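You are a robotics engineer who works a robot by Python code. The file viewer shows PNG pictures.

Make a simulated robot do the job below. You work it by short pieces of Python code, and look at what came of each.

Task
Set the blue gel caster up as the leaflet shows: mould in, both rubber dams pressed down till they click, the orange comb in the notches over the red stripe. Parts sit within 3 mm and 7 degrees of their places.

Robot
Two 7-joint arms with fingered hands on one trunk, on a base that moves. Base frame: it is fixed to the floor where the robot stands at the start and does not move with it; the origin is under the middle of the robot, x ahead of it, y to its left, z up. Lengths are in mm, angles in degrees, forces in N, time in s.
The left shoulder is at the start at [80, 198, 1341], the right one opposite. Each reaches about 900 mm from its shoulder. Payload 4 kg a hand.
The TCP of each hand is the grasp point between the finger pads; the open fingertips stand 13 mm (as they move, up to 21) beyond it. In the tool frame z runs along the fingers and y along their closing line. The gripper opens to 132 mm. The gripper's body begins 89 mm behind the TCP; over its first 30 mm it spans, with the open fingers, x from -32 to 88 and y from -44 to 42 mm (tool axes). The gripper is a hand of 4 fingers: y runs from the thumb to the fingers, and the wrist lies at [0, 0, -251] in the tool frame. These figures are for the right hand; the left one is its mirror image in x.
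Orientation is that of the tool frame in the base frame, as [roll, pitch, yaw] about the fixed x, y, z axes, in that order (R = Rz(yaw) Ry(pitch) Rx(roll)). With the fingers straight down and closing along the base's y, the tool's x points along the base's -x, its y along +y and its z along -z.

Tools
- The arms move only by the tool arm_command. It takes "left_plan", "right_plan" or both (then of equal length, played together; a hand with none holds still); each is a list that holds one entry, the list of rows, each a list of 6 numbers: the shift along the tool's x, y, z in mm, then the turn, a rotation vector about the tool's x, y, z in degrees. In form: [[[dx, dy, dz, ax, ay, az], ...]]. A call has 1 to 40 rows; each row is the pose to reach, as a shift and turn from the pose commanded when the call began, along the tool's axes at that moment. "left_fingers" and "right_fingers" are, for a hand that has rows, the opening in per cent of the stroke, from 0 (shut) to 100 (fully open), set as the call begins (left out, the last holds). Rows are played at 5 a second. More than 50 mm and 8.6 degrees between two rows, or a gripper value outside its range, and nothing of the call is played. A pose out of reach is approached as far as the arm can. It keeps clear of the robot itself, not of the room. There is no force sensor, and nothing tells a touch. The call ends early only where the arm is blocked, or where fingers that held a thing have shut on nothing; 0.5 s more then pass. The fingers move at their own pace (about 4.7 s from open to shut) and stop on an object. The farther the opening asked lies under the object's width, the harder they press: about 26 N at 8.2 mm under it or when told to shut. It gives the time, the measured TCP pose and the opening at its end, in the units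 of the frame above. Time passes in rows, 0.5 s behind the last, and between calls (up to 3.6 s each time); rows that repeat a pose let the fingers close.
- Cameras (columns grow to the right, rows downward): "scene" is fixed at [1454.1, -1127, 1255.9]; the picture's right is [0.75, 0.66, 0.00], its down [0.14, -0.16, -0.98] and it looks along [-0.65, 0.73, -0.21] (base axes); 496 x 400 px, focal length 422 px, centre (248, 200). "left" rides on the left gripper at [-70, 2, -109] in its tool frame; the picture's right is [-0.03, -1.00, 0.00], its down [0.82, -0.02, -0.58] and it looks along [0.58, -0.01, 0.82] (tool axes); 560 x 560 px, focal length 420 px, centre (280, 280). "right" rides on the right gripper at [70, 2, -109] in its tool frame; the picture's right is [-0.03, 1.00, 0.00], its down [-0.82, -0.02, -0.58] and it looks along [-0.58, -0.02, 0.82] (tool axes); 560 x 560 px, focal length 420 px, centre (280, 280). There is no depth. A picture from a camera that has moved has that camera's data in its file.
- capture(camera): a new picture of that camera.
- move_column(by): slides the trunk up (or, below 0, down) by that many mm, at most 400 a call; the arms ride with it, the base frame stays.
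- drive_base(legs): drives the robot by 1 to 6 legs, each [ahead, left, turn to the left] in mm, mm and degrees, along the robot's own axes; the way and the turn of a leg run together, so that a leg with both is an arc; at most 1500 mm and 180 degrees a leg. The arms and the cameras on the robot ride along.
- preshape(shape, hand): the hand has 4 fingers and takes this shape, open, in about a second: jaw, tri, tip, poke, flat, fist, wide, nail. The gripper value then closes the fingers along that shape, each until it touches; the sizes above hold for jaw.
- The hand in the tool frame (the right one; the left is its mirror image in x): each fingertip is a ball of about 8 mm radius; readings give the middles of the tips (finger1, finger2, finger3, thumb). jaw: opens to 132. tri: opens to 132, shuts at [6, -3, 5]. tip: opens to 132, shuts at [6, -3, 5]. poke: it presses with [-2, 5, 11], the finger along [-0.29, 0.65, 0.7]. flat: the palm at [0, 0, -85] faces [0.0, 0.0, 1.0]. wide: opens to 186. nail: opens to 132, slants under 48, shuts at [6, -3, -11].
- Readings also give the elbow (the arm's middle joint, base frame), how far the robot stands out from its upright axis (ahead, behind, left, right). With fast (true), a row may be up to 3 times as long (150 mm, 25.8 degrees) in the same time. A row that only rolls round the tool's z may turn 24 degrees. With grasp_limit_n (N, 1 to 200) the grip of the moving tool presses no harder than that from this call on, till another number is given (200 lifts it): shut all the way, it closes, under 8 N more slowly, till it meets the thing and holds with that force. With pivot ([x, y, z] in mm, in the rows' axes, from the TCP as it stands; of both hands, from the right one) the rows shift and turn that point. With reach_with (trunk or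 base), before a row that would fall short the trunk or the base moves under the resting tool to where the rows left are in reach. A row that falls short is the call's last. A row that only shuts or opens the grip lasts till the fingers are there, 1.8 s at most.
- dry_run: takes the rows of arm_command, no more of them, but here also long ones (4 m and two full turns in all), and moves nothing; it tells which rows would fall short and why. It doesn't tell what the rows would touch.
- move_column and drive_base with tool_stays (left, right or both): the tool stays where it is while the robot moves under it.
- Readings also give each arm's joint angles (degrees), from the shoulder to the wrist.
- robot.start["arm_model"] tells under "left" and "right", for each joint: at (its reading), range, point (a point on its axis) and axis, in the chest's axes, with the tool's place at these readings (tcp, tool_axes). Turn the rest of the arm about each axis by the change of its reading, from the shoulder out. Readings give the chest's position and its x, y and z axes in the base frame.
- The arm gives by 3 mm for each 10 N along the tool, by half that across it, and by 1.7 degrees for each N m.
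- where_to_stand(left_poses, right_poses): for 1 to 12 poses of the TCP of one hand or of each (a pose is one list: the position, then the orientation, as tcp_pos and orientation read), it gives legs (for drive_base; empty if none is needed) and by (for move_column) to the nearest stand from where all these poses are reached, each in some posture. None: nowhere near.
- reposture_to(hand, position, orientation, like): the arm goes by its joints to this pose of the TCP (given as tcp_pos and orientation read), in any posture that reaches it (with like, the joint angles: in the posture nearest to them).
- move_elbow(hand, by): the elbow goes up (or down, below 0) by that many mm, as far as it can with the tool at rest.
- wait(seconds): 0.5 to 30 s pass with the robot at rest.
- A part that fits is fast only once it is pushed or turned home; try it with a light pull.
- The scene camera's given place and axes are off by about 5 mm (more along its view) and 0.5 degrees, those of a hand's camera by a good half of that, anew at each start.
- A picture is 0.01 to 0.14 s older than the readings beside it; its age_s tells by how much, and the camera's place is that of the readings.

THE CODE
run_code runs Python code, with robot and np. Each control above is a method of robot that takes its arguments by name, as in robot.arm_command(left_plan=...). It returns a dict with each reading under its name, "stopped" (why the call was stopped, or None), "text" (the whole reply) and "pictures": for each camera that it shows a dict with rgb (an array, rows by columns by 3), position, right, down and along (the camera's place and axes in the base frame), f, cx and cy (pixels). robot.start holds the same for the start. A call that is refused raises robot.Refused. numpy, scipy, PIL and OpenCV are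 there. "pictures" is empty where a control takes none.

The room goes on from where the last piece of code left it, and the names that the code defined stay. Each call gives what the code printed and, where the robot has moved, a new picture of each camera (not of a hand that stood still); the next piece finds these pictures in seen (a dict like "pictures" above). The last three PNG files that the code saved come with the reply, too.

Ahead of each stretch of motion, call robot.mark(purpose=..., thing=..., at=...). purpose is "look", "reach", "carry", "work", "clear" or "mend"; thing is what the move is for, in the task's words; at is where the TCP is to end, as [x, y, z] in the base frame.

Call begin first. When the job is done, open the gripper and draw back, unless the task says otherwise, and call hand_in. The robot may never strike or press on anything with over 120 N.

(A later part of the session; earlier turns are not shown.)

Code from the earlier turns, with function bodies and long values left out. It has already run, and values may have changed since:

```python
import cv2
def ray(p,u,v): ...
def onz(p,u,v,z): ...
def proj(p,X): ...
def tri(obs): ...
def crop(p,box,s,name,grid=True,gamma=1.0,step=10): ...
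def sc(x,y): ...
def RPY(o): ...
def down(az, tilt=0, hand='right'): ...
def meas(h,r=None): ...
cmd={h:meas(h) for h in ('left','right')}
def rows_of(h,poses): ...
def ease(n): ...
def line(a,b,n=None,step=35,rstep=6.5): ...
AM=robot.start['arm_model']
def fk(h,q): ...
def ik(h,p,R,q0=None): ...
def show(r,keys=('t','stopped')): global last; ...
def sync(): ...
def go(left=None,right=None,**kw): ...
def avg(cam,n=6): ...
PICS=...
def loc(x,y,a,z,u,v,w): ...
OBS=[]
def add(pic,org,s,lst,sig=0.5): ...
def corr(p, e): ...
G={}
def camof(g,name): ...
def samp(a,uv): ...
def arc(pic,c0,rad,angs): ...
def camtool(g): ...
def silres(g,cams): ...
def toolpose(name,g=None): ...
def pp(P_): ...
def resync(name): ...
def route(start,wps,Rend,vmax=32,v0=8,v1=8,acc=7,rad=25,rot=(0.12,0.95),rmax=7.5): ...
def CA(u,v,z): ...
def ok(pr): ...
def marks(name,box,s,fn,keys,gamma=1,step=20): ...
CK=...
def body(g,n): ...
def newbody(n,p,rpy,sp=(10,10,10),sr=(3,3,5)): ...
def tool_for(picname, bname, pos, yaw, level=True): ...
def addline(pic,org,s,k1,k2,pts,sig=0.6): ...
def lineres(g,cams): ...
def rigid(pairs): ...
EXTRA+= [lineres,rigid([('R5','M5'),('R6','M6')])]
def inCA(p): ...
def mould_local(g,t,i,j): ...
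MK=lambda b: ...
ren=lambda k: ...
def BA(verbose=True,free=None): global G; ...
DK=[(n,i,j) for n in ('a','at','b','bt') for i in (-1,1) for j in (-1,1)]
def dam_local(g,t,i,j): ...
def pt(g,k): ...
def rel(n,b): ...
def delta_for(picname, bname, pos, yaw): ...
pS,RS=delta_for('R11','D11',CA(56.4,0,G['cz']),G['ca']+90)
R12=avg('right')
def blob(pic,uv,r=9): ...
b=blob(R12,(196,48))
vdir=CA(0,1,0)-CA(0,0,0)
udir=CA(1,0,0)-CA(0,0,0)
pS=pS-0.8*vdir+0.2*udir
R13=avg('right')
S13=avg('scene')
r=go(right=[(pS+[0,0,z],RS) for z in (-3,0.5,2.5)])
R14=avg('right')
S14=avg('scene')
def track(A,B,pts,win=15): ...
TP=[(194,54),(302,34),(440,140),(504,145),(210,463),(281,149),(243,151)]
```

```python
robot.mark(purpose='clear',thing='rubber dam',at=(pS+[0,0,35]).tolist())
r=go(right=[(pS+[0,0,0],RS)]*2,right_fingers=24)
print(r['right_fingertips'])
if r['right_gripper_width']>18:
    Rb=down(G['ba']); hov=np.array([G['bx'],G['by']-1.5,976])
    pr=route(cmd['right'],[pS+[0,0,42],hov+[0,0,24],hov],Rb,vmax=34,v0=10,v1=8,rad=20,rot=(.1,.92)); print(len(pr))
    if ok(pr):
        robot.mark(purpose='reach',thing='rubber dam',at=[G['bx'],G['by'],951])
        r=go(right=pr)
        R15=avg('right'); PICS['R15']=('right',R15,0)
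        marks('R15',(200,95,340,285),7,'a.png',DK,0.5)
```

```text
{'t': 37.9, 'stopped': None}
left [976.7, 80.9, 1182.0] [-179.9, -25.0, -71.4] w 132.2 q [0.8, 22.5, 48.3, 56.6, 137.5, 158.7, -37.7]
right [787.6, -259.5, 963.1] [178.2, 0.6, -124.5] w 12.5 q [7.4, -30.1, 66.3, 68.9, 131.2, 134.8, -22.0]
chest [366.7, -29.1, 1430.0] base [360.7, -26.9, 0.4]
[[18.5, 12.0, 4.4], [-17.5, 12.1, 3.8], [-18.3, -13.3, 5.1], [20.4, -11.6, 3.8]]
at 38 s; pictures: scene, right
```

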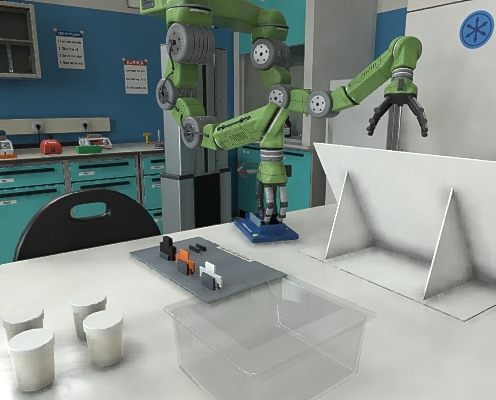

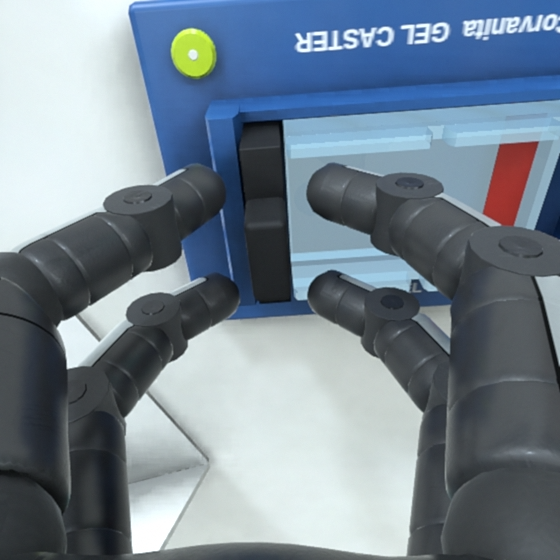

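```python
Rb=down(G['ba']); hov=np.array([G['bx'],G['by']-1.5,976])
pr=route(cmd['right'],[pS+[0,0,42],hov+[0,0,24],hov],Rb,vmax=34,v0=10,v1=8,rad=20,rot=(.1,.92)); print(len(pr))
if ok(pr):
    robot.mark(purpose='reach',thing='rubber dam',at=[G['bx'],G['by'],951])
    r=go(right=pr)
    R15=avg('right'); PICS['R15']=('right',R15,0)
    marks('R15',(200,85,340,275),7,'a.png',DK,0.5)
```

```text
14
every row is in reach
{'t': 41.5, 'stopped': None}
left [975.3, 79.6, 1182.3] [-179.9, -25.0, -71.5] w 132.2 q [0.8, 22.5, 48.3, 56.6, 137.6, 158.7, -37.6]
right [713.0, -548.7, 977.3] [179.9, -0.1, 170.0] w 31.4 q [51.1, -9.5, 55.6, 61.2, 128.4, 136.9, -2.2]
chest [365.0, -29.7, 1430.0] base [360.7, -26.9, 0.4]
a.png ('b', -1, -1) 373 256
a.png ('b', -1, 1) 615 248
a.png ('b', 1, -1) 437 1264
a.png ('b', 1, 1) 632 1259
a.png ('bt', -1, -1) 388 704
a.png ('bt', -1, 1) 615 697
a.png ('bt', 1, -1) 421 1200
a.png ('bt', 1, 1) 624 1195
at 42 s; pictures: scene, right, a.png
```

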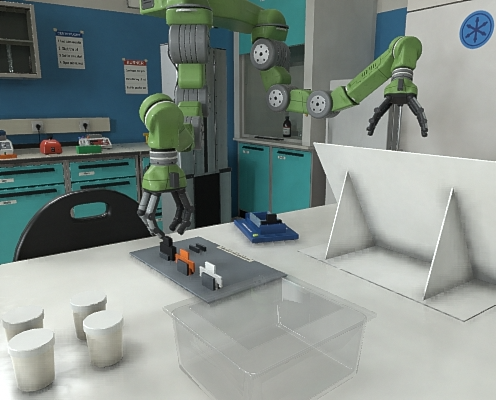

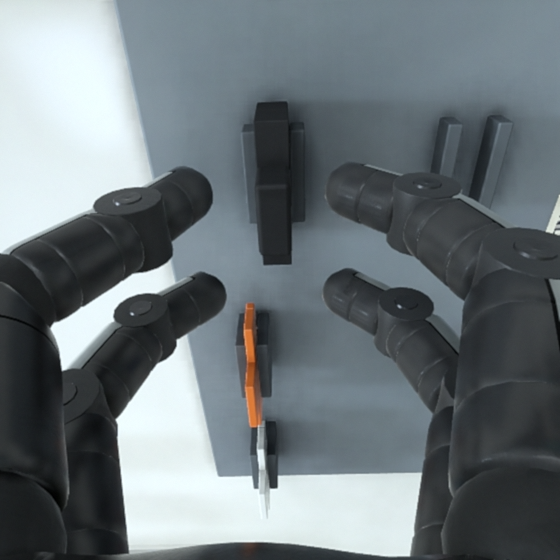

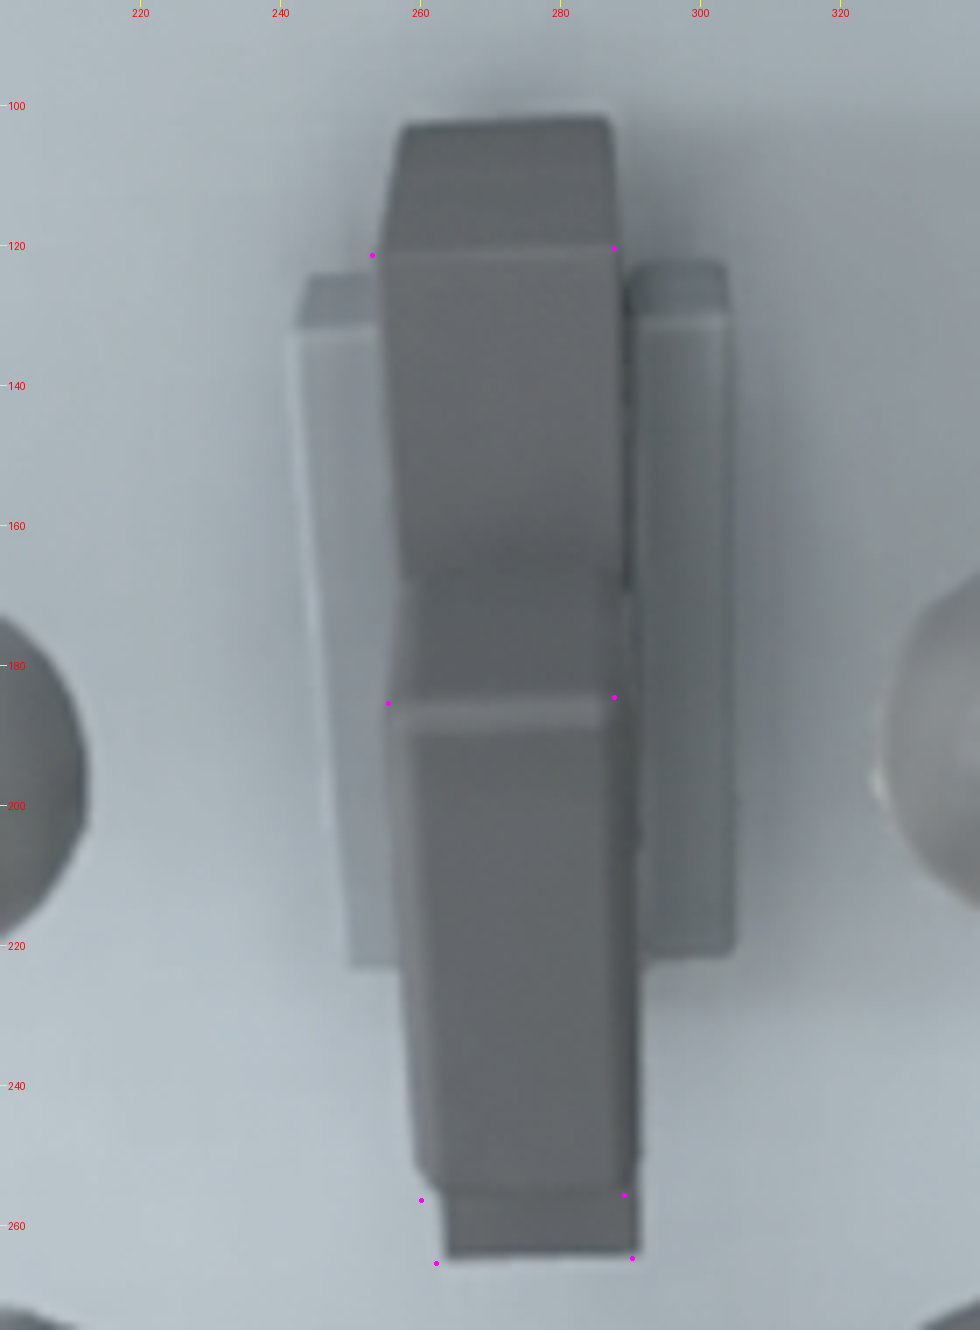

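```python
add('R15',(200,85),7,[(('b',-1,-1),(378,256)),(('b',-1,1),(622,247)),(('b',1,-1),(445,1261)),(('b',1,1),(642,1255)),(('bt',-1,-1),(392,704)),(('bt',-1,1),(620,697)),(('bt',1,-1),(426,1198)),(('bt',1,1),(631,1193))],0.6)
add('R15',(0,0),1,[(('tray',1,-1),(217.5,476))],1.2)
BA(free=['bx','by','ba'])
p,R=toolpose('R15');print(pp((p,R)),pp(cmd['right']))
OK_=[(n,i,j) for n in ('o','ot') for i in (-1,1) for j in (-1,1)]
marks('R15',(215,290,295,440),8,'b.png',OK_,0.8,step=10)
tgt=cmd['right'][0]+np.array([G['bx'],G['by'],G['zt']+45.5])-p; print(tgt)
r=go(right=route(cmd['right'],[tgt],Rb,vmax=12,v1=6))
r=go(right=[cmd['right']],right_fingers=0,grasp_limit_n=12); print(r['right_fingertips'])
```

```text
rms 0.5519730338884788
  out R11 ('wooe', 1, -1) [ 1.72 -0.18]
  out R12 ('wooe', 1, -1) [2.65 0.19]
bx 712.76±0.07; by -549.48±0.09; ba -9.95±0.15
[ 713.15 -550.36  976.96  179.92   -0.01  170.01] [ 712.75 -551.01  976.    180.      0.    169.94]
b.png ('o', -1, -1) 229 317
b.png ('o', -1, 1) 298 315
b.png ('o', 1, -1) 315 1089
b.png ('o', 1, 1) 372 1088
b.png ('ot', -1, -1) 241 778
b.png ('ot', -1, 1) 310 776
b.png ('ot', 1, -1) 280 1098
b.png ('ot', 1, 1) 343 1097
[ 712.37 -550.14  950.61]
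{'t': 42.5, 'stopped': None}
left [975.3, 79.6, 1182.3] [-179.9, -25.0, -71.5] w 132.2 q [0.8, 22.5, 48.3, 56.6, 137.6, 158.7, -37.6]
right [712.0, -548.7, 953.4] [179.9, -0.1, 170.0] w 31.4 q [51.2, -8.8, 51.0, 62.3, 131.8, 131.9, 1.1]
chest [365.0, -29.8, 1430.0] base [360.7, -26.9, 0.4]
{'t': 44.4, 'stopped': None}
left [975.3, 79.5, 1182.3] [-179.9, -25.0, -71.5] w 132.2 q [0.8, 22.5, 48.3, 56.6, 137.5, 158.7, -37.7]
right [711.9, -548.9, 953.4] [179.9, -0.1, 170.0] w 4.0 q [51.2, -8.8, 51.0, 62.3, 131.8, 131.9, 1.2]
chest [365.1, -29.9, 1430.0] base [360.7, -26.9, 0.4]
[[18.7, 7.3, 3.4], [-17.7, 9.7, 3.4], [-18.0, -9.0, 5.3], [19.9, -6.5, 3.8]]
at 44 s; pictures: scene, right, b.png
```

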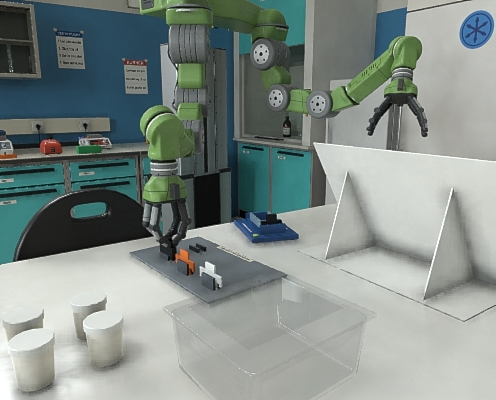

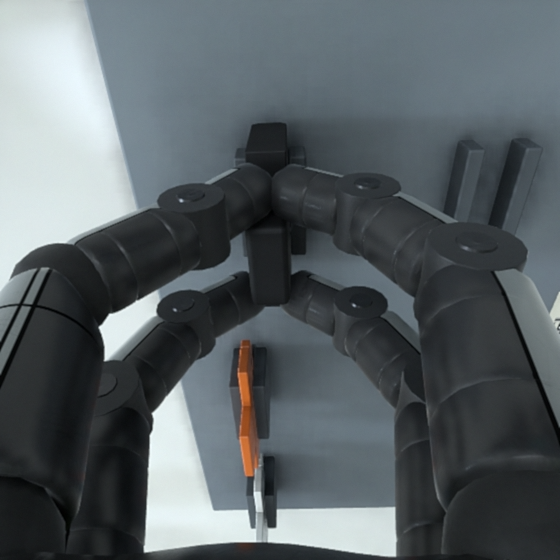

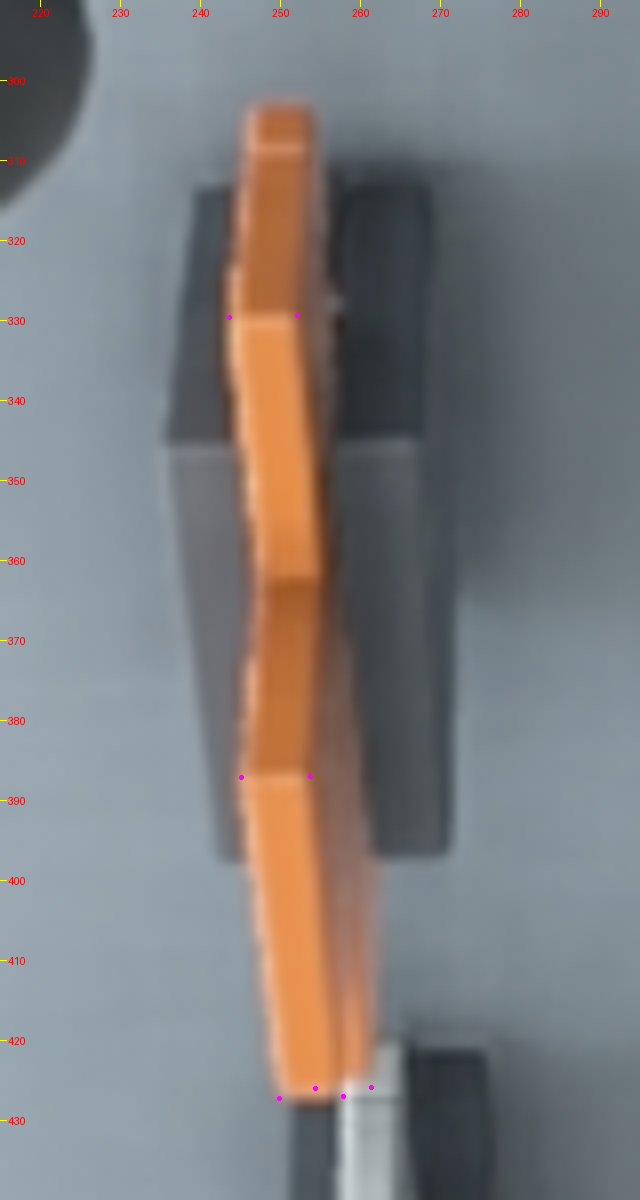

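```python
R16=avg('right'); PICS['R16']=('right',R16,0)
p0=cmd['right'][0]; Rc=down(G['ca']+90); off=np.array([0,-1.5,-0.5])
pr=route(cmd['right'],[p0+[0,0,62],CA(-57,0,1018)+off,CA(-57,0,1000)+off],Rc,vmax=32,v1=6,rad=22,rot=(.13,.92)); print(len(pr))
if ok(pr+[(CA(-57,0,952),Rc)]):
    robot.mark(purpose='carry',thing='rubber dam',at=CA(-57,0,962).tolist())
    r=go(right=pr); print(r['right_fingertips'])
```

```text
16
right hand would fall short: row 10, 11, 12, 13, 14, 15, 16 (row 10: the arm would meet the robot's body; short by 10.0 mm and 3.0 degrees; another posture of the arm reaches the last pose; with reach_with the robot looks for a place from which the rows are in reach)
at 44 s; pictures: scene
```

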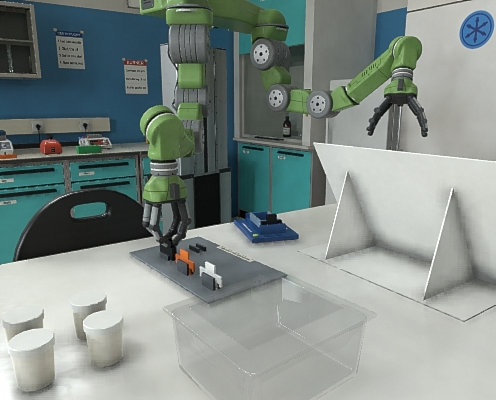

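```python
def dry(pr): return robot.dry_run(right_plan=[rows_of('right',pr)])['text'].split('\n')[0]
opts={}
for nm,wps,Rr in [('low',[p0+[0,0,50],CA(-57,0,1004)+off,CA(-57,0,998)+off],Rc),
   ('bulge',[p0+[0,0,50],[760,-370,1008],CA(-57,0,1004)+off,CA(-57,0,998)+off],Rc),
   ('bulge2',[p0+[0,0,50],[800,-370,1008],CA(-57,0,1004)+off,CA(-57,0,998)+off],Rc),
   ('other',[p0+[0,0,50],CA(-57,0,1004)+off,CA(-57,0,998)+off],down(G['ca']-90))]:
    pr=route(cmd['right'],wps,Rr,vmax=32,v1=6,rad=22,rot=(.13,.92)); opts[nm]=pr
    print(nm,len(pr),dry(pr+[(CA(-57,0,975),Rr),(CA(-57,0,952),Rr)]))
print([pp(x) for x in opts['low'][8:12]])
```

```text
low 16 right hand would fall short: row 11, 13, 14, 15, 16 (row 11: the arm would meet the robot's body; short by 9.0 mm and 2.0 degrees; another posture of the arm reaches the last pose; with reach_with the robot looks for a place from which the rows are in reach)
bulge 16 right hand would fall short: row 12 (row 12: the arm would meet the robot's body; short by 11.0 mm and 2.0 degrees; another posture of the arm reaches the last pose; with reach_with the robot looks for a place from which the rows are in reach)
bulge2 17 every row is in reach
other 21 right hand would fall short: row 17, 18, 19, 20, 21 (row 17: the arm would meet the robot's body; short by 4.0 mm and 1.0 degrees; another posture of the arm reaches the last pose; with reach_with the robot looks for a place from which the rows are in reach)
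[array([ 702.19, -361.29, 1002.17,  180.  ,    0.  , -150.48]), array([ 700.69, -333.53, 1002.4 ,  180.  ,    0.  , -143.19]), array([ 699.08, -303.58, 1002.65,  180.  ,    0.  , -135.91]), array([ 697.4 , -272.51, 1002.91,  180.  ,    0.  , -129.39])]
at 44 s; pictures: scene
```

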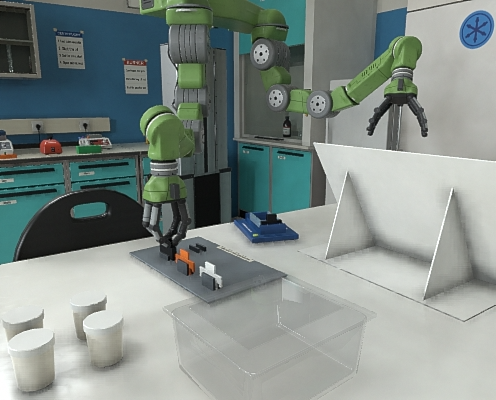

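```python
best=None
for via in ([760,-330,1016],[775,-330,1016],[790,-340,1016],[800,-370,1018]):
    pr=route(cmd['right'],[p0+[0,0,58],via,CA(-57,0,1005)+off,CA(-57,0,998)+off],Rc,vmax=32,v1=6,rad=30,rot=(.13,.9))
    t=dry(pr+[(CA(-57,0,975),Rc),(CA(-57,0,952),Rc)]); print(via,len(pr),t)
    if 'every' in t: best=pr;break
if best:
    for x in best: print(inCA(x[0]),end=' ')
    robot.mark(purpose='carry',thing='rubber dam',at=CA(-57,0,962).tolist())
    r=go(right=best); print(r['right_fingertips'])
```

```text
[760, -330, 1016] 17 right hand would fall short: row 13 (row 13: the arm would meet the robot's body; short by 28.0 mm and 5.0 degrees; another posture of the arm reaches the last pose; with reach_with the robot looks for a place from which the rows are in reach)
[775, -330, 1016] 17 right hand would fall short: row 13 (row 13: the arm would meet the robot's body; short by 21.0 mm and 4.0 degrees; another posture of the arm reaches the last pose; with reach_with the robot looks for a place from which the rows are in reach)
[790, -340, 1016] 17 every row is in reach
[ 148.56 -285.12   45.82] [ 148.56 -285.11   63.71] [ 146.02 -273.59   83.96] [ 139.82 -245.5    92.99] [ 133.11 -215.1    94.96] [ 126.39 -184.63   95.99] [ 119.69 -154.25   97.01] [ 113.26 -125.11   98.  ] [106.97 -96.59  98.96] [ 92.01 -71.49  98.9 ] [ 66.78 -53.69  97.45] [ 38.51 -40.66  95.44] [  9.75 -28.69  93.33] [-16.91 -17.6   91.37] [-37.52  -9.03  89.74] [-51.87  -3.06  87.51] [-56.19  -1.26  81.48] {'t': 48.6, 'stopped': 'stopped in row 14 (right hand): the arm was blocked; the commanded pose is now the measured one'}
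left [975.6, 81.9, 1181.8] [-179.9, -25.0, -71.5] w 132.2 q [0.8, 22.2, 50.2, 54.9, 137.8, 158.4, -37.4]
right [750.4, -276.8, 1016.7] [-179.2, -0.1, -131.7] w 4.6 q [10.0, -41.3, 74.4, 80.4, 119.2, 148.2, -28.2]
chest [364.5, -27.6, 1427.0] base [360.7, -26.9, 0.4]
t: 48.6
left_tcp_pos: [975.6, 81.9, 1181.8]
left_orientation: [-179.9, -25.0, -71.5]
left_gripper_width: 132.2
left_shape: jaw
left_fingertips: [[-17.4, 74.1, 4.2], [17.7, 74.4, 4.5], [17.5, -74.2, 4.7], [-17.4, -73.8, 5.1]]
left_joint angles: [0.8, 22.2, 50.2, 54.9, 137.8, 158.4, -37.4]
left_elbow: [677.8, 174.9, 1253.4]
right_tcp_pos: [750.4, -276.8, 1016.7]
right_orientation: [-179.2, -0.1, -131.7]
right_gripper_width: 4.6
right_shape: tip
right_fingertips: [[18.7, 7.3, 3.4], [-17.8, 9.1, 5.2], [-18.0, -9.0, 5.3], [19.9, -6.5, 3.8]]
right_joint angles: [10.0, -41.3, 74.4, 80.4, 119.2, 148.2, -28.2]
right_elbow: [451.7, -227.2, 1178.3]
right joints allow a turn about the tool's z of: [210.0, 0.0]
trunk travel left (down, up): [-836.0, 4.0]
robot x, y, heading: [360.7, -26.9, 0.4]
stands out: [703.0, 275.0, 275.0, 328.0]
chest position: [364.5, -27.6, 1427.0]
chest axes: [[0.9999, 0.0104, -0.002], [-0.0104, 0.9999, 0.0], [0.002, 0.0, 1.0]]
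stopped in row 14 (right hand): the arm was blocked; the commanded pose is now the measured one
[[18.7, 7.3, 3.4], [-17.8, 9.1, 5.2], [-18.0, -9.0, 5.3], [19.9, -6.5, 3.8]]
at 49 s; pictures: scene, right
```

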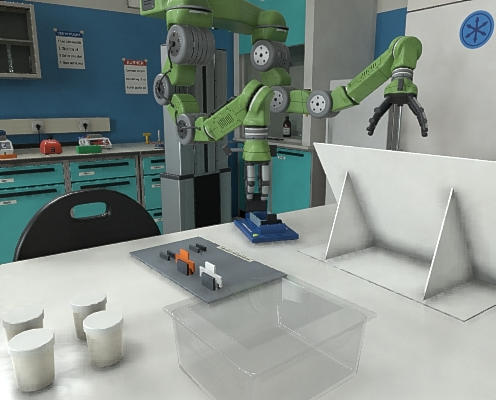

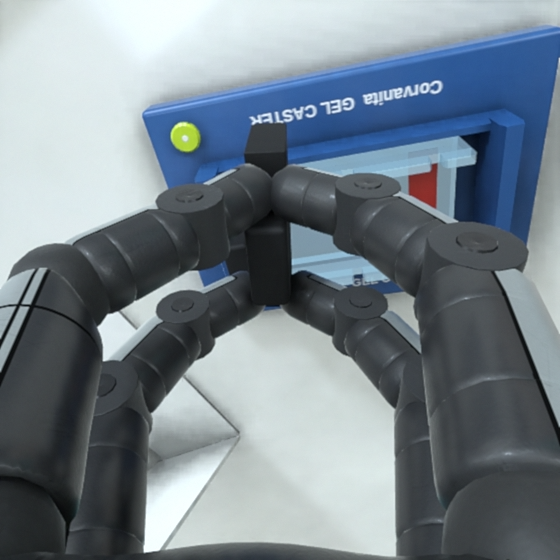

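```python
sync(); R17=avg('right'); S17=avg('scene')
crop(S17,(140,0,320,260),5,'c.png',gamma=.7,step=20)
for nm,wps in [('direct',[CA(-57,0,1002),CA(-57,0,998)]),('lowfirst',[CA(10,-25,1000),CA(-57,0,998)])]:
    for vm in (10,25):
        pr=route(cmd['right'],wps,Rc,vmax=vm,v1=6,rad=20,rot=(0,.9)); print(nm,vm,len(pr),dry(pr+[(CA(-57,0,975),Rc),(CA(-57,0,952),Rc)]))
def P6(p,R): return [float(x) for x in pp((p,R))]
print(robot.where_to_stand(right_poses=[P6(CA(-57,0,1005),Rc),P6(CA(-57,0,952),Rc),P6([809,-581,950],down(-10)),P6([809,-581,1010],down(-10)),P6(CA(-34,0,1015),Rc)])['text'])
for q in ([10.0,-41.3,74.4,80.4,119.2,148.2,-28.2],[-1.9,-45.5,63.7,95.0,118.9,148.8,64.2],AM['right']['at']):
    print(np.array(fk('right',q)[2])[2:6].round().tolist())
```

```text
direct 10 11 every row is in reach
direct 25 6 every row is in reach
lowfirst 10 11 every row is in reach
lowfirst 25 6 every row is in reach
legs: [[75.0, 0.0, 0.0]]
by: 0.0
[[-31.0, -177.0, -126.0], [89.0, -198.0, -247.0], [191.0, -216.0, -241.0], [378.0, -249.0, -157.0]]
[[-42.0, -200.0, -117.0], [45.0, -198.0, -266.0], [149.0, -194.0, -260.0], [339.0, -188.0, -178.0]]
[[-15.0, -135.0, -126.0], [108.0, -216.0, -213.0], [194.0, -273.0, -199.0], [347.0, -374.0, -101.0]]
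at 49 s; pictures: scene, c.png
```

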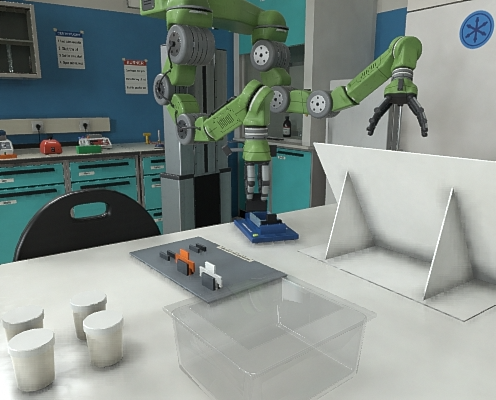

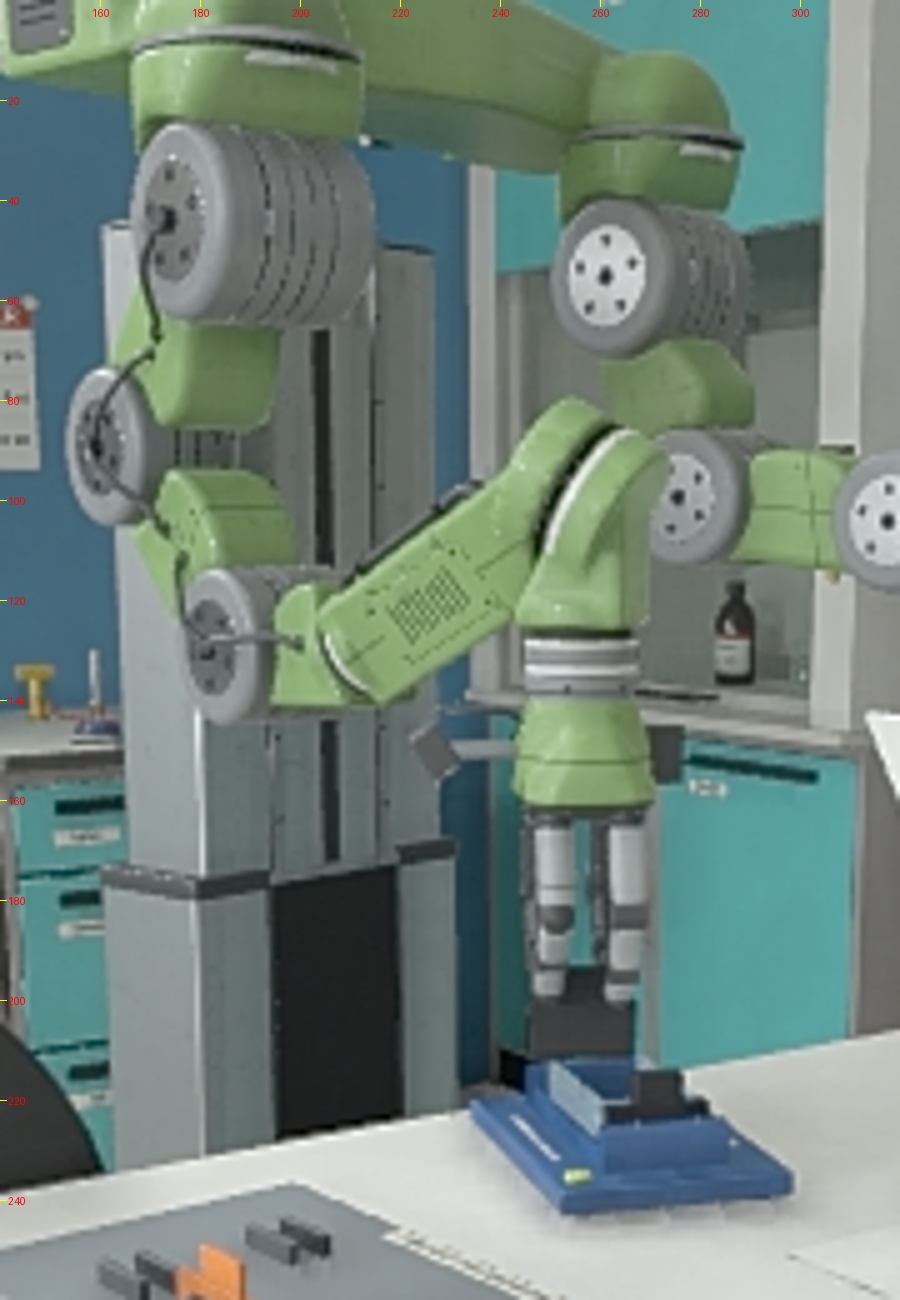

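```python
sh=np.array([55,0,0.])
A=(CA(-57,0,998)+sh,Rc)
seq=[A,(CA(-57,0,950)+sh,Rc),(CA(-57,0,1000)+sh,Rc),(np.array([809,-581,1005])+sh,down(-10)),(np.array([809,-581,940])+sh,down(-10)),(np.array([809,-581,1005])+sh,down(-10)),(CA(-34,0,1012)+sh,Rc),(CA(-34,0,955)+sh,Rc)]
print(dry(seq))
for x in seq: print(ik('right',x[0]-[365,-28,1428],x[1],[10.0,-41.3,74.4,80.4,119.2,148.2,-28.2]))
```

```text
every row is in reach
(array([ -4.71, -38.8 ,  68.7 ,  81.7 , 121.68, 145.79, -20.94]), np.float64(0.0013138235863825525))
(array([ -4.72, -35.66,  59.55,  81.77, 130.31, 134.13, -12.31]), np.float64(0.0013139073722414397))
(array([ -4.71, -38.98,  69.19,  81.6 , 121.32, 146.24, -21.3 ]), np.float64(0.001313821242993922))
(array([ 40.27,  29.4 ,  30.48,  41.72, 134.76, 127.21,  14.51]), np.float64(0.0013155588529020627))
(array([ 40.27,  31.73,  22.55,  37.48, 143.34, 112.17,  23.09]), np.float64(0.0013169547878265355))
(array([ 40.27,  29.4 ,  30.48,  41.72, 134.76, 127.21,  14.51]), np.float64(0.0013155588529020627))
(array([ -2.24, -35.9 ,  72.14,  76.46, 119.68, 148.27, -25.4 ]), np.float64(0.0013138085632695487))
(array([ -2.25, -32.01,  60.21,  78.01, 129.61, 135.13, -15.47]), np.float64(0.0013138763207194955))
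at 49 s; pictures: scene
```

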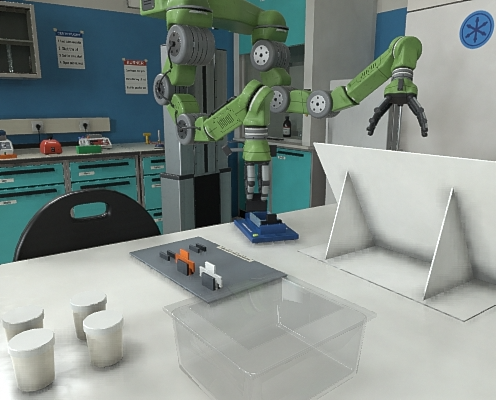

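```python
robot.mark(purpose='mend',thing='rubber dam',at=[695,-277,1017])
r=robot.drive_base(legs=[[-55,0,0]]); show(r); sync()
pr=route(cmd['right'],[CA(-57,0,1008),CA(-57,0,999)],Rc,vmax=22,v1=6,rad=20,rot=(0,.9))
if not r['stopped'] and ok(pr+[(CA(-57,0,952),Rc)]):
    robot.mark(purpose='carry',thing='rubber dam',at=CA(-57,0,962).tolist())
    r=go(right=pr); print(r['right_fingertips'])
    R18=avg('right'); PICS['R18']=('right',R18,0)
    marks('R18',(190,50,350,165),8,'a.png',CK+[('wtoe',-1,-1)]+MK('M8'),0.5)
    marks('R18',(190,190,370,320),8,'b.png',CK+MK('M8'),0.45)
    marks('R18',(0,10,130,290),5,'c.png',CK+MK('M8'),0.6)
```

```text
{'t': 51.1, 'stopped': None}
left [915.1, 80.0, 1185.5] [-179.5, -25.2, -71.5] w 132.2 q [0.8, 21.9, 50.6, 55.0, 137.6, 158.6, -37.6]
right [689.8, -279.4, 1018.4] [-178.7, 0.4, -131.8] w 4.6 q [10.2, -40.1, 71.7, 83.1, 117.4, 150.3, -30.1]
chest [304.1, -29.5, 1425.8] base [309.4, -31.1, 0.6]
every row is in reach
{'t': 53.4, 'stopped': None}
left [920.7, 81.0, 1182.1] [-179.8, -25.1, -71.3] w 132.2 q [0.8, 22.1, 50.5, 54.8, 137.6, 158.6, -37.6]
right [698.9, -200.4, 996.0] [179.6, -0.2, -122.7] w 4.5 q [-4.0, -36.6, 66.1, 83.5, 119.0, 149.2, -23.8]
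chest [310.7, -28.6, 1426.4] base [309.7, -31.1, 0.6]
[[17.7, 8.0, 3.8], [-17.4, 9.4, 5.6], [-18.0, -9.0, 5.3], [19.9, -6.5, 3.8]]
a.png ('wooe', -1, -1) 1059 268
a.png ('wioe', -1, -1) 876 274
a.png ('wii0', -1, -1) 855 276
a.png ('wtoe', -1, -1) 898 273
a.png ('M', 'M8', 'b', -1, -1) 627 354
a.png ('M', 'M8', 't', -1, -1) 590 484
a.png ('M', 'M8', 's', -1, -1) 452 452
a.png ('M', 'M8', 's', 1, -1) 181 461
a.png ('M', 'M8', 'f', -1, -1) 631 445
b.png ('pl', -1, 1) 1318 670
b.png ('wooe', -1, 1) 1024 514
b.png ('wioe', -1, 1) 881 518
b.png ('wii0', -1, 1) 862 246
b.png ('bub', -1, 1) 1065 536
b.png ('M', 'M8', 'b', -1, 1) 671 265
b.png ('M', 'M8', 't', -1, 1) 646 494
b.png ('M', 'M8', 's', -1, 1) 515 212
b.png ('M', 'M8', 's', 1, 1) 283 219
b.png ('M', 'M8', 'f', -1, 1) 668 206
c.png ('pl', 1, 1) 51 1369
c.png ('wooe', 1, 1) 29 1267
c.png ('wioe', 1, 1) 117 1265
c.png ('wii0', 1, 1) 222 1092
c.png ('M', 'M8', 'b', 1, -1) 110 462
c.png ('M', 'M8', 'b', 1, 1) 339 1097
c.png ('M', 'M8', 't', 1, 1) 230 1242
c.png ('M', 'M8', 'f', 1, -1) 126 519
c.png ('M', 'M8', 'f', 1, 1) 323 1060
at 53 s; pictures: scene, right, left, a.png, b.png, c.png
```

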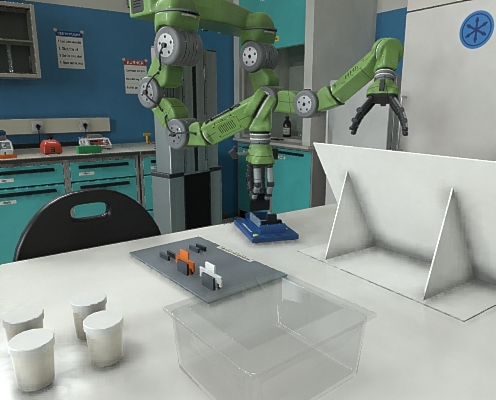

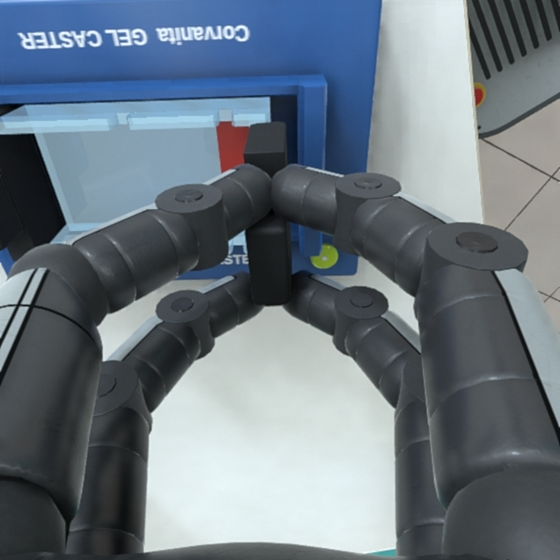

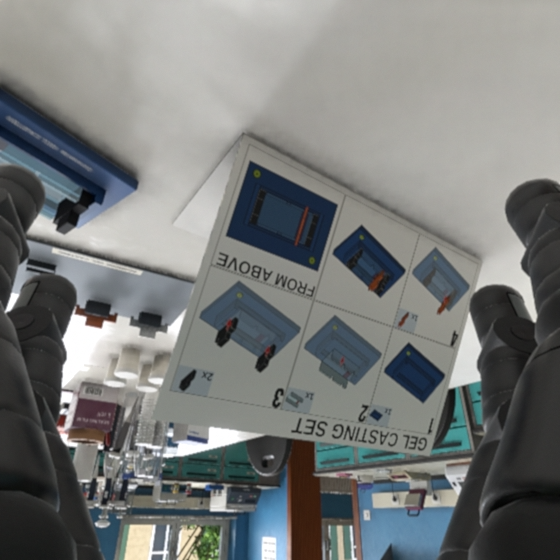

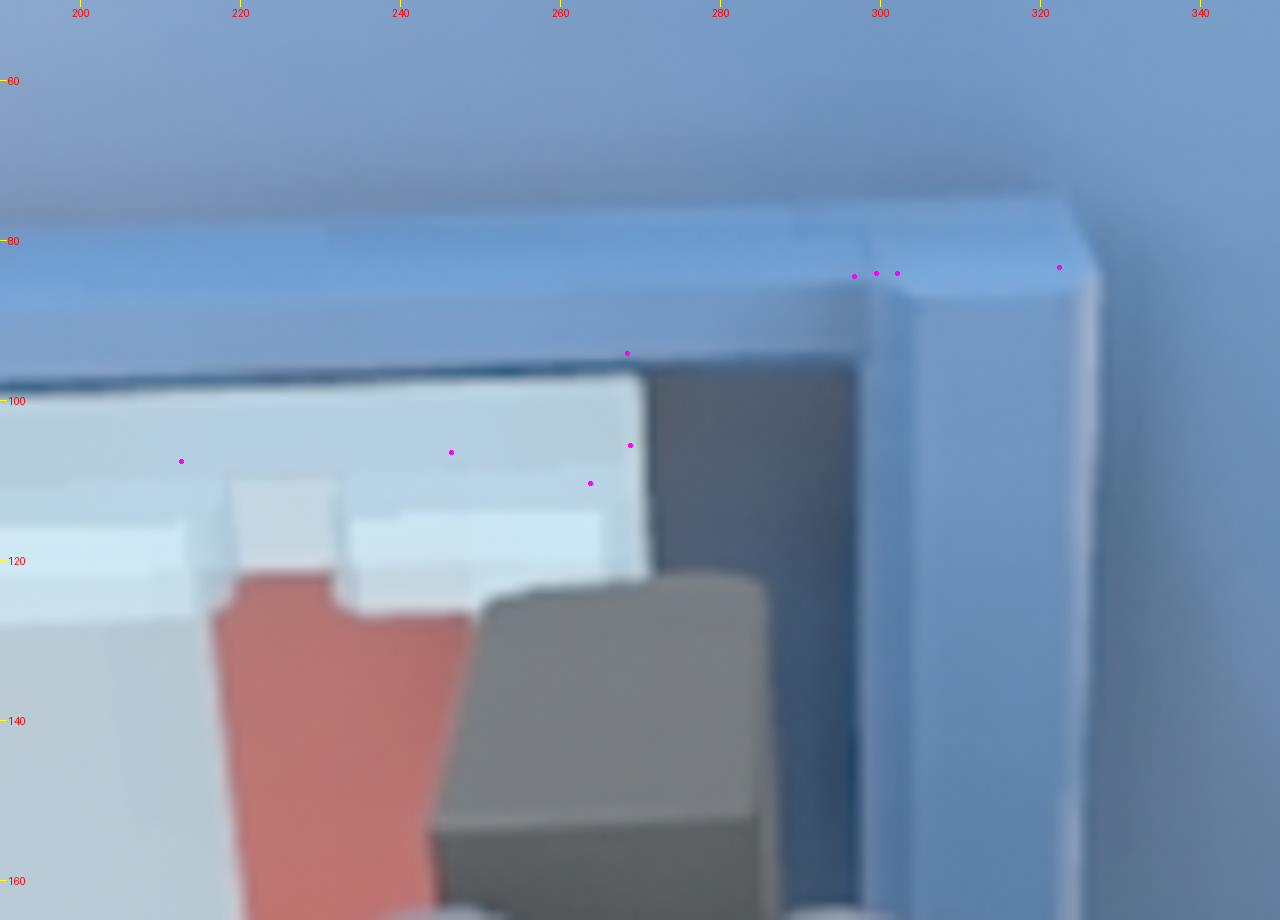

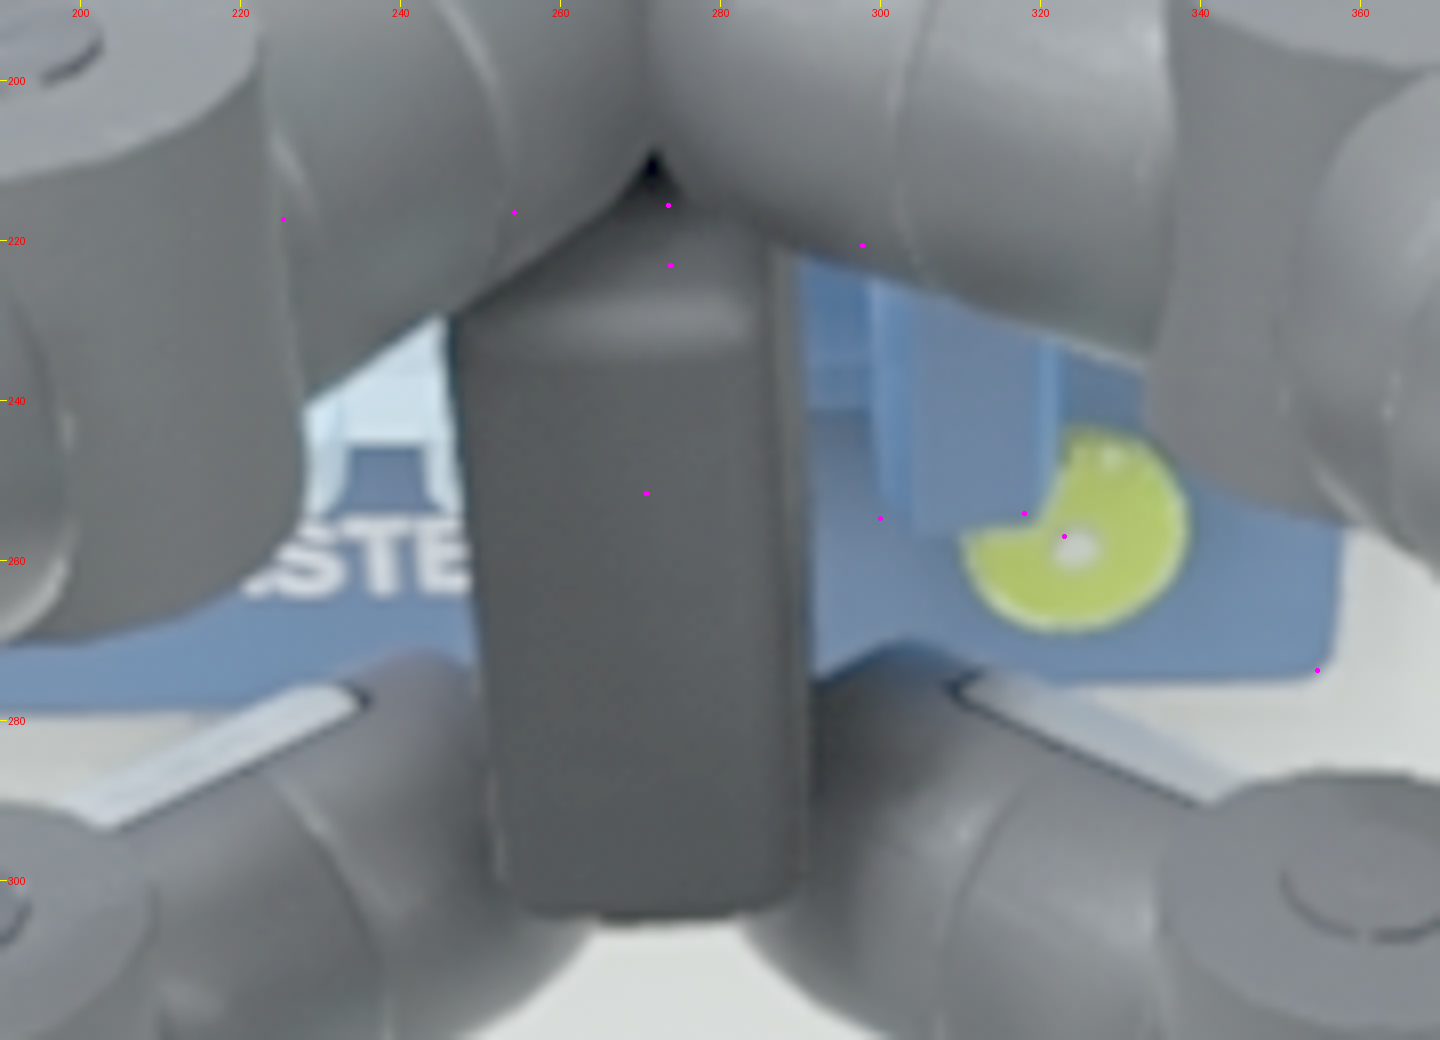

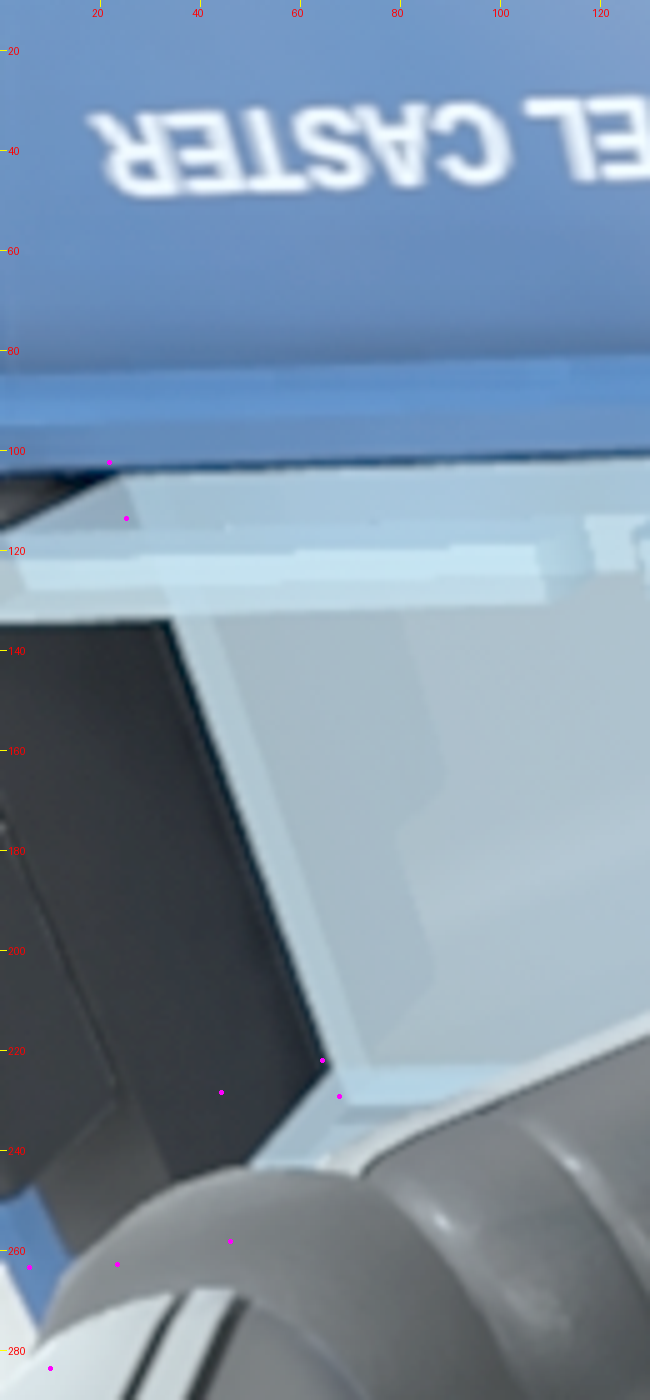

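```python
add('R18',(190,50),8,[(('wooe',-1,-1),(1085,291)),(('wtoe',-1,-1),(914,297)),(('M','M8','b',-1,-1),(642,374)),(('M','M8','t',-1,-1),(602,510))],0.7)
addline('R18',(190,50),8,('M','M8','s',1,-1),('M','M8','s',1,1),[(212,630),(246,910)])
addline('R18',(190,50),8,('wib0',-1,-1),('wib0',-1,1),[(858,380),(863,900)],1)
add('R18',(190,190),8,[(('pl',-1,1),(1333,680)),(('bub',-1,1),(1076,550)),(('wooe',-1,1),(1040,529)),(('wtoe',-1,1),(914,533))],0.6)
add('R18',(0,10),5,[(('M','M8','b',1,-1),(118,475)),(('M','M8','f',1,1),(330,1068))],0.8)
newbody('D18',CA(-50,0,951),[0,0,G['ca']+90],sr=(4,4,5))
add('R18',(190,50),8,[(('D','D18')+k,v) for k,v in [(('s',-1,-1),(428,829)),(('s',-1,1),(757,815)),(('b',-1,-1),(484,597)),(('b',-1,1),(766,578))]],0.5)
add('R18',(190,190),8,[(('D','D18')+k,v) for k,v in [(('t',-1,-1),(455,320)),(('t',-1,1),(768,308)),(('t',1,-1),(508,920)),(('t',1,1),(788,911))]],0.9)
addline('R18',(190,190),8,('D','D18','s',1,-1),('D','D18','s',1,1),[(670,925)])
BA(free=[]); rel('R18','D18'); print(pp(toolpose('R18')),pp(cmd['right']))
c=camof(G,'R18')
for n,(x,y),o,z in [('notch top L',(186,521),(190,50),30.7),('notch top R',(350,518),(190,50),30.7),('notch bot L',(231,479),(190,50),24),('notch bot R',(334,476),(190,50),24),('far bot L',(349,445),(190,190),24),('far bot R',(423,443),(190,190),24),('far top L',(326,517),(190,190),30.7),('far top R',(450,513),(190,190),30.7)]:
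    print(n,[inCA(onz(c,o[0]+x/8,o[1]+y/8,G['cz']+zz)) for zz in ((z,) if z>30 else (20,22,24))])
```

```text
rms 0.5648172859543714
  out R11 ('wooe', 1, -1) [ 1.72 -0.18]
  out R12 ('wooe', 1, -1) [2.65 0.19]
D18X 698.97±0.28; D18Y -200.70±0.25; D18Z 949.31±0.48; D18r 1.28±0.33; D18p 1.58±0.27; D18w 58.38±0.40
R18 in tool [-0.66  0.13 45.74] [0.93 1.41 1.15] | in caster [-51.58   1.64  33.3 ] [1.28 1.58 1.09]
[ 699.04 -201.36  995.06  179.65   -0.18 -122.78] [ 693.53 -199.15  999.   -180.      0.   -122.72]
notch top L [array([-31.5 , -28.45,  30.7 ])]
notch top R [array([-38.76, -28.34,  30.7 ])]
notch bot L [array([-32.21, -27.7 ,  20.  ]), array([-32.49, -28.16,  22.  ]), array([-32.76, -28.62,  24.  ])]
notch bot R [array([-37.06, -27.68,  20.  ]), array([-37.27, -28.14,  22.  ]), array([-37.49, -28.59,  24.  ])]
far bot L [array([-32.16,  31.33,  20.  ]), array([-32.44,  30.16,  22.  ]), array([-32.72,  29.  ,  24.  ])]
far bot R [array([-36.4 ,  31.35,  20.  ]), array([-36.62,  30.18,  22.  ]), array([-36.85,  29.01,  24.  ])]
far top L [array([-31.98,  29.54,  30.7 ])]
far top R [array([-38.71,  29.52,  30.7 ])]
at 53 s; pictures: none, as the robot has not moved
```

```python
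pS,RS=delta_for('R18','D18',CA(-57.1,0,G['cz']),G['ca']+90); print(pp((pS,RS)))
r=go(right=line(cmd['right'],(pS+[0,0,32],RS),n=2))
R19=avg('right'); PICS['R19']=('right',R19,0)
def transfer(a,b,ren={},win=17,skip=lambda k:False):
    ob=[o for o in OBS if o[0]==a and not skip(o[1])]
    ca,cb=camof(G,a),camof(G,b);f=lambda p:(255*(cv2.cvtColor(p['rgb'],cv2.COLOR_RGB2GRAY)/255.)**.6).astype(np.uint8)
    A,B=f(PICS[a][1]),f(PICS[b][1])
    for _,k,uv,s in ob:
        X=pt(G,k);g=uv+proj(cb,X)-proj(ca,X)
        p1,st,err=cv2.calcOpticalFlowPyrLK(A,B,np.float32(uv-.5).reshape(1,1,2),np.float32(g-.5).reshape(1,1,2),winSize=(win,win),maxLevel=1,criteria=(3,50,.001),flags=cv2.OPTFLOW_USE_INITIAL_FLOW)
        print(k,p1.ravel()+.5,p1.ravel()+.5-g,err.ravel())
        if st[0] and err[0]<7 and np.linalg.norm(p1.ravel()+.5-g)<7: OBS.append((b,k,p1.ravel()+.5,s))
transfer('R18','R19',skip=lambda k:k[0]=='D')
marks('R19',(190,50,350,165),8,'a.png',[],0.5)
marks('R19',(190,190,370,320),8,'b.png',[],0.45)
print(track(R18,R19,[(244,153),(284,152),(250,232),(286,230),(256,303)]))
```

```text
[ 686.44 -198.06  965.67 -178.75    1.61 -123.78]
{'t': 54.3, 'stopped': None}
left [920.8, 81.0, 1182.0] [-179.8, -25.1, -71.3] w 132.2 q [0.8, 22.1, 50.4, 54.8, 137.7, 158.6, -37.6]
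right [692.4, -198.5, 995.1] [-179.2, 1.2, -123.6] w 4.6 q [-4.2, -38.3, 63.2, 88.9, 121.4, 146.7, -20.6]
chest [310.6, -28.7, 1426.4] base [309.7, -31.1, 0.6]
('wooe', -1, -1) [307.87  88.01] [ 3.1  -3.96] [5.73]
('wtoe', -1, -1) [286.84  91.06] [ 3.56 -1.86] [3.98]
('M', 'M8', 'b', -1, -1) [255.35 100.15] [ 2.28 -0.46] [6.62]
('M', 'M8', 't', -1, -1) [250.84 115.68] [ 6.78 -4.68] [8.2]
('pl', -1, 1) [348.03 275.09] [ 1.79 -0.58] [3.99]
('bub', -1, 1) [312.02 260.62] [-1.04  0.61] [7.62]
('wooe', -1, 1) [309.18 256.64] [ 3.55 -2.42] [8.97]
('wtoe', -1, 1) [295.7  259.92] [5.77 0.38] [12.98]
('M', 'M8', 'b', 1, -1) [ 11.02 111.02] [1.16 0.01] [5.51]
('M', 'M8', 'f', 1, 1) [ 58.36 225.73] [ 1.68 -0.4 ] [3.92]
[[  0.92  -0.26]
 [120.73 101.12]
 [ -0.48   0.49]
 [ -0.35  -0.12]
 [ -0.2   -0.19]]
at 54 s; pictures: scene, right, a.png, b.png
```

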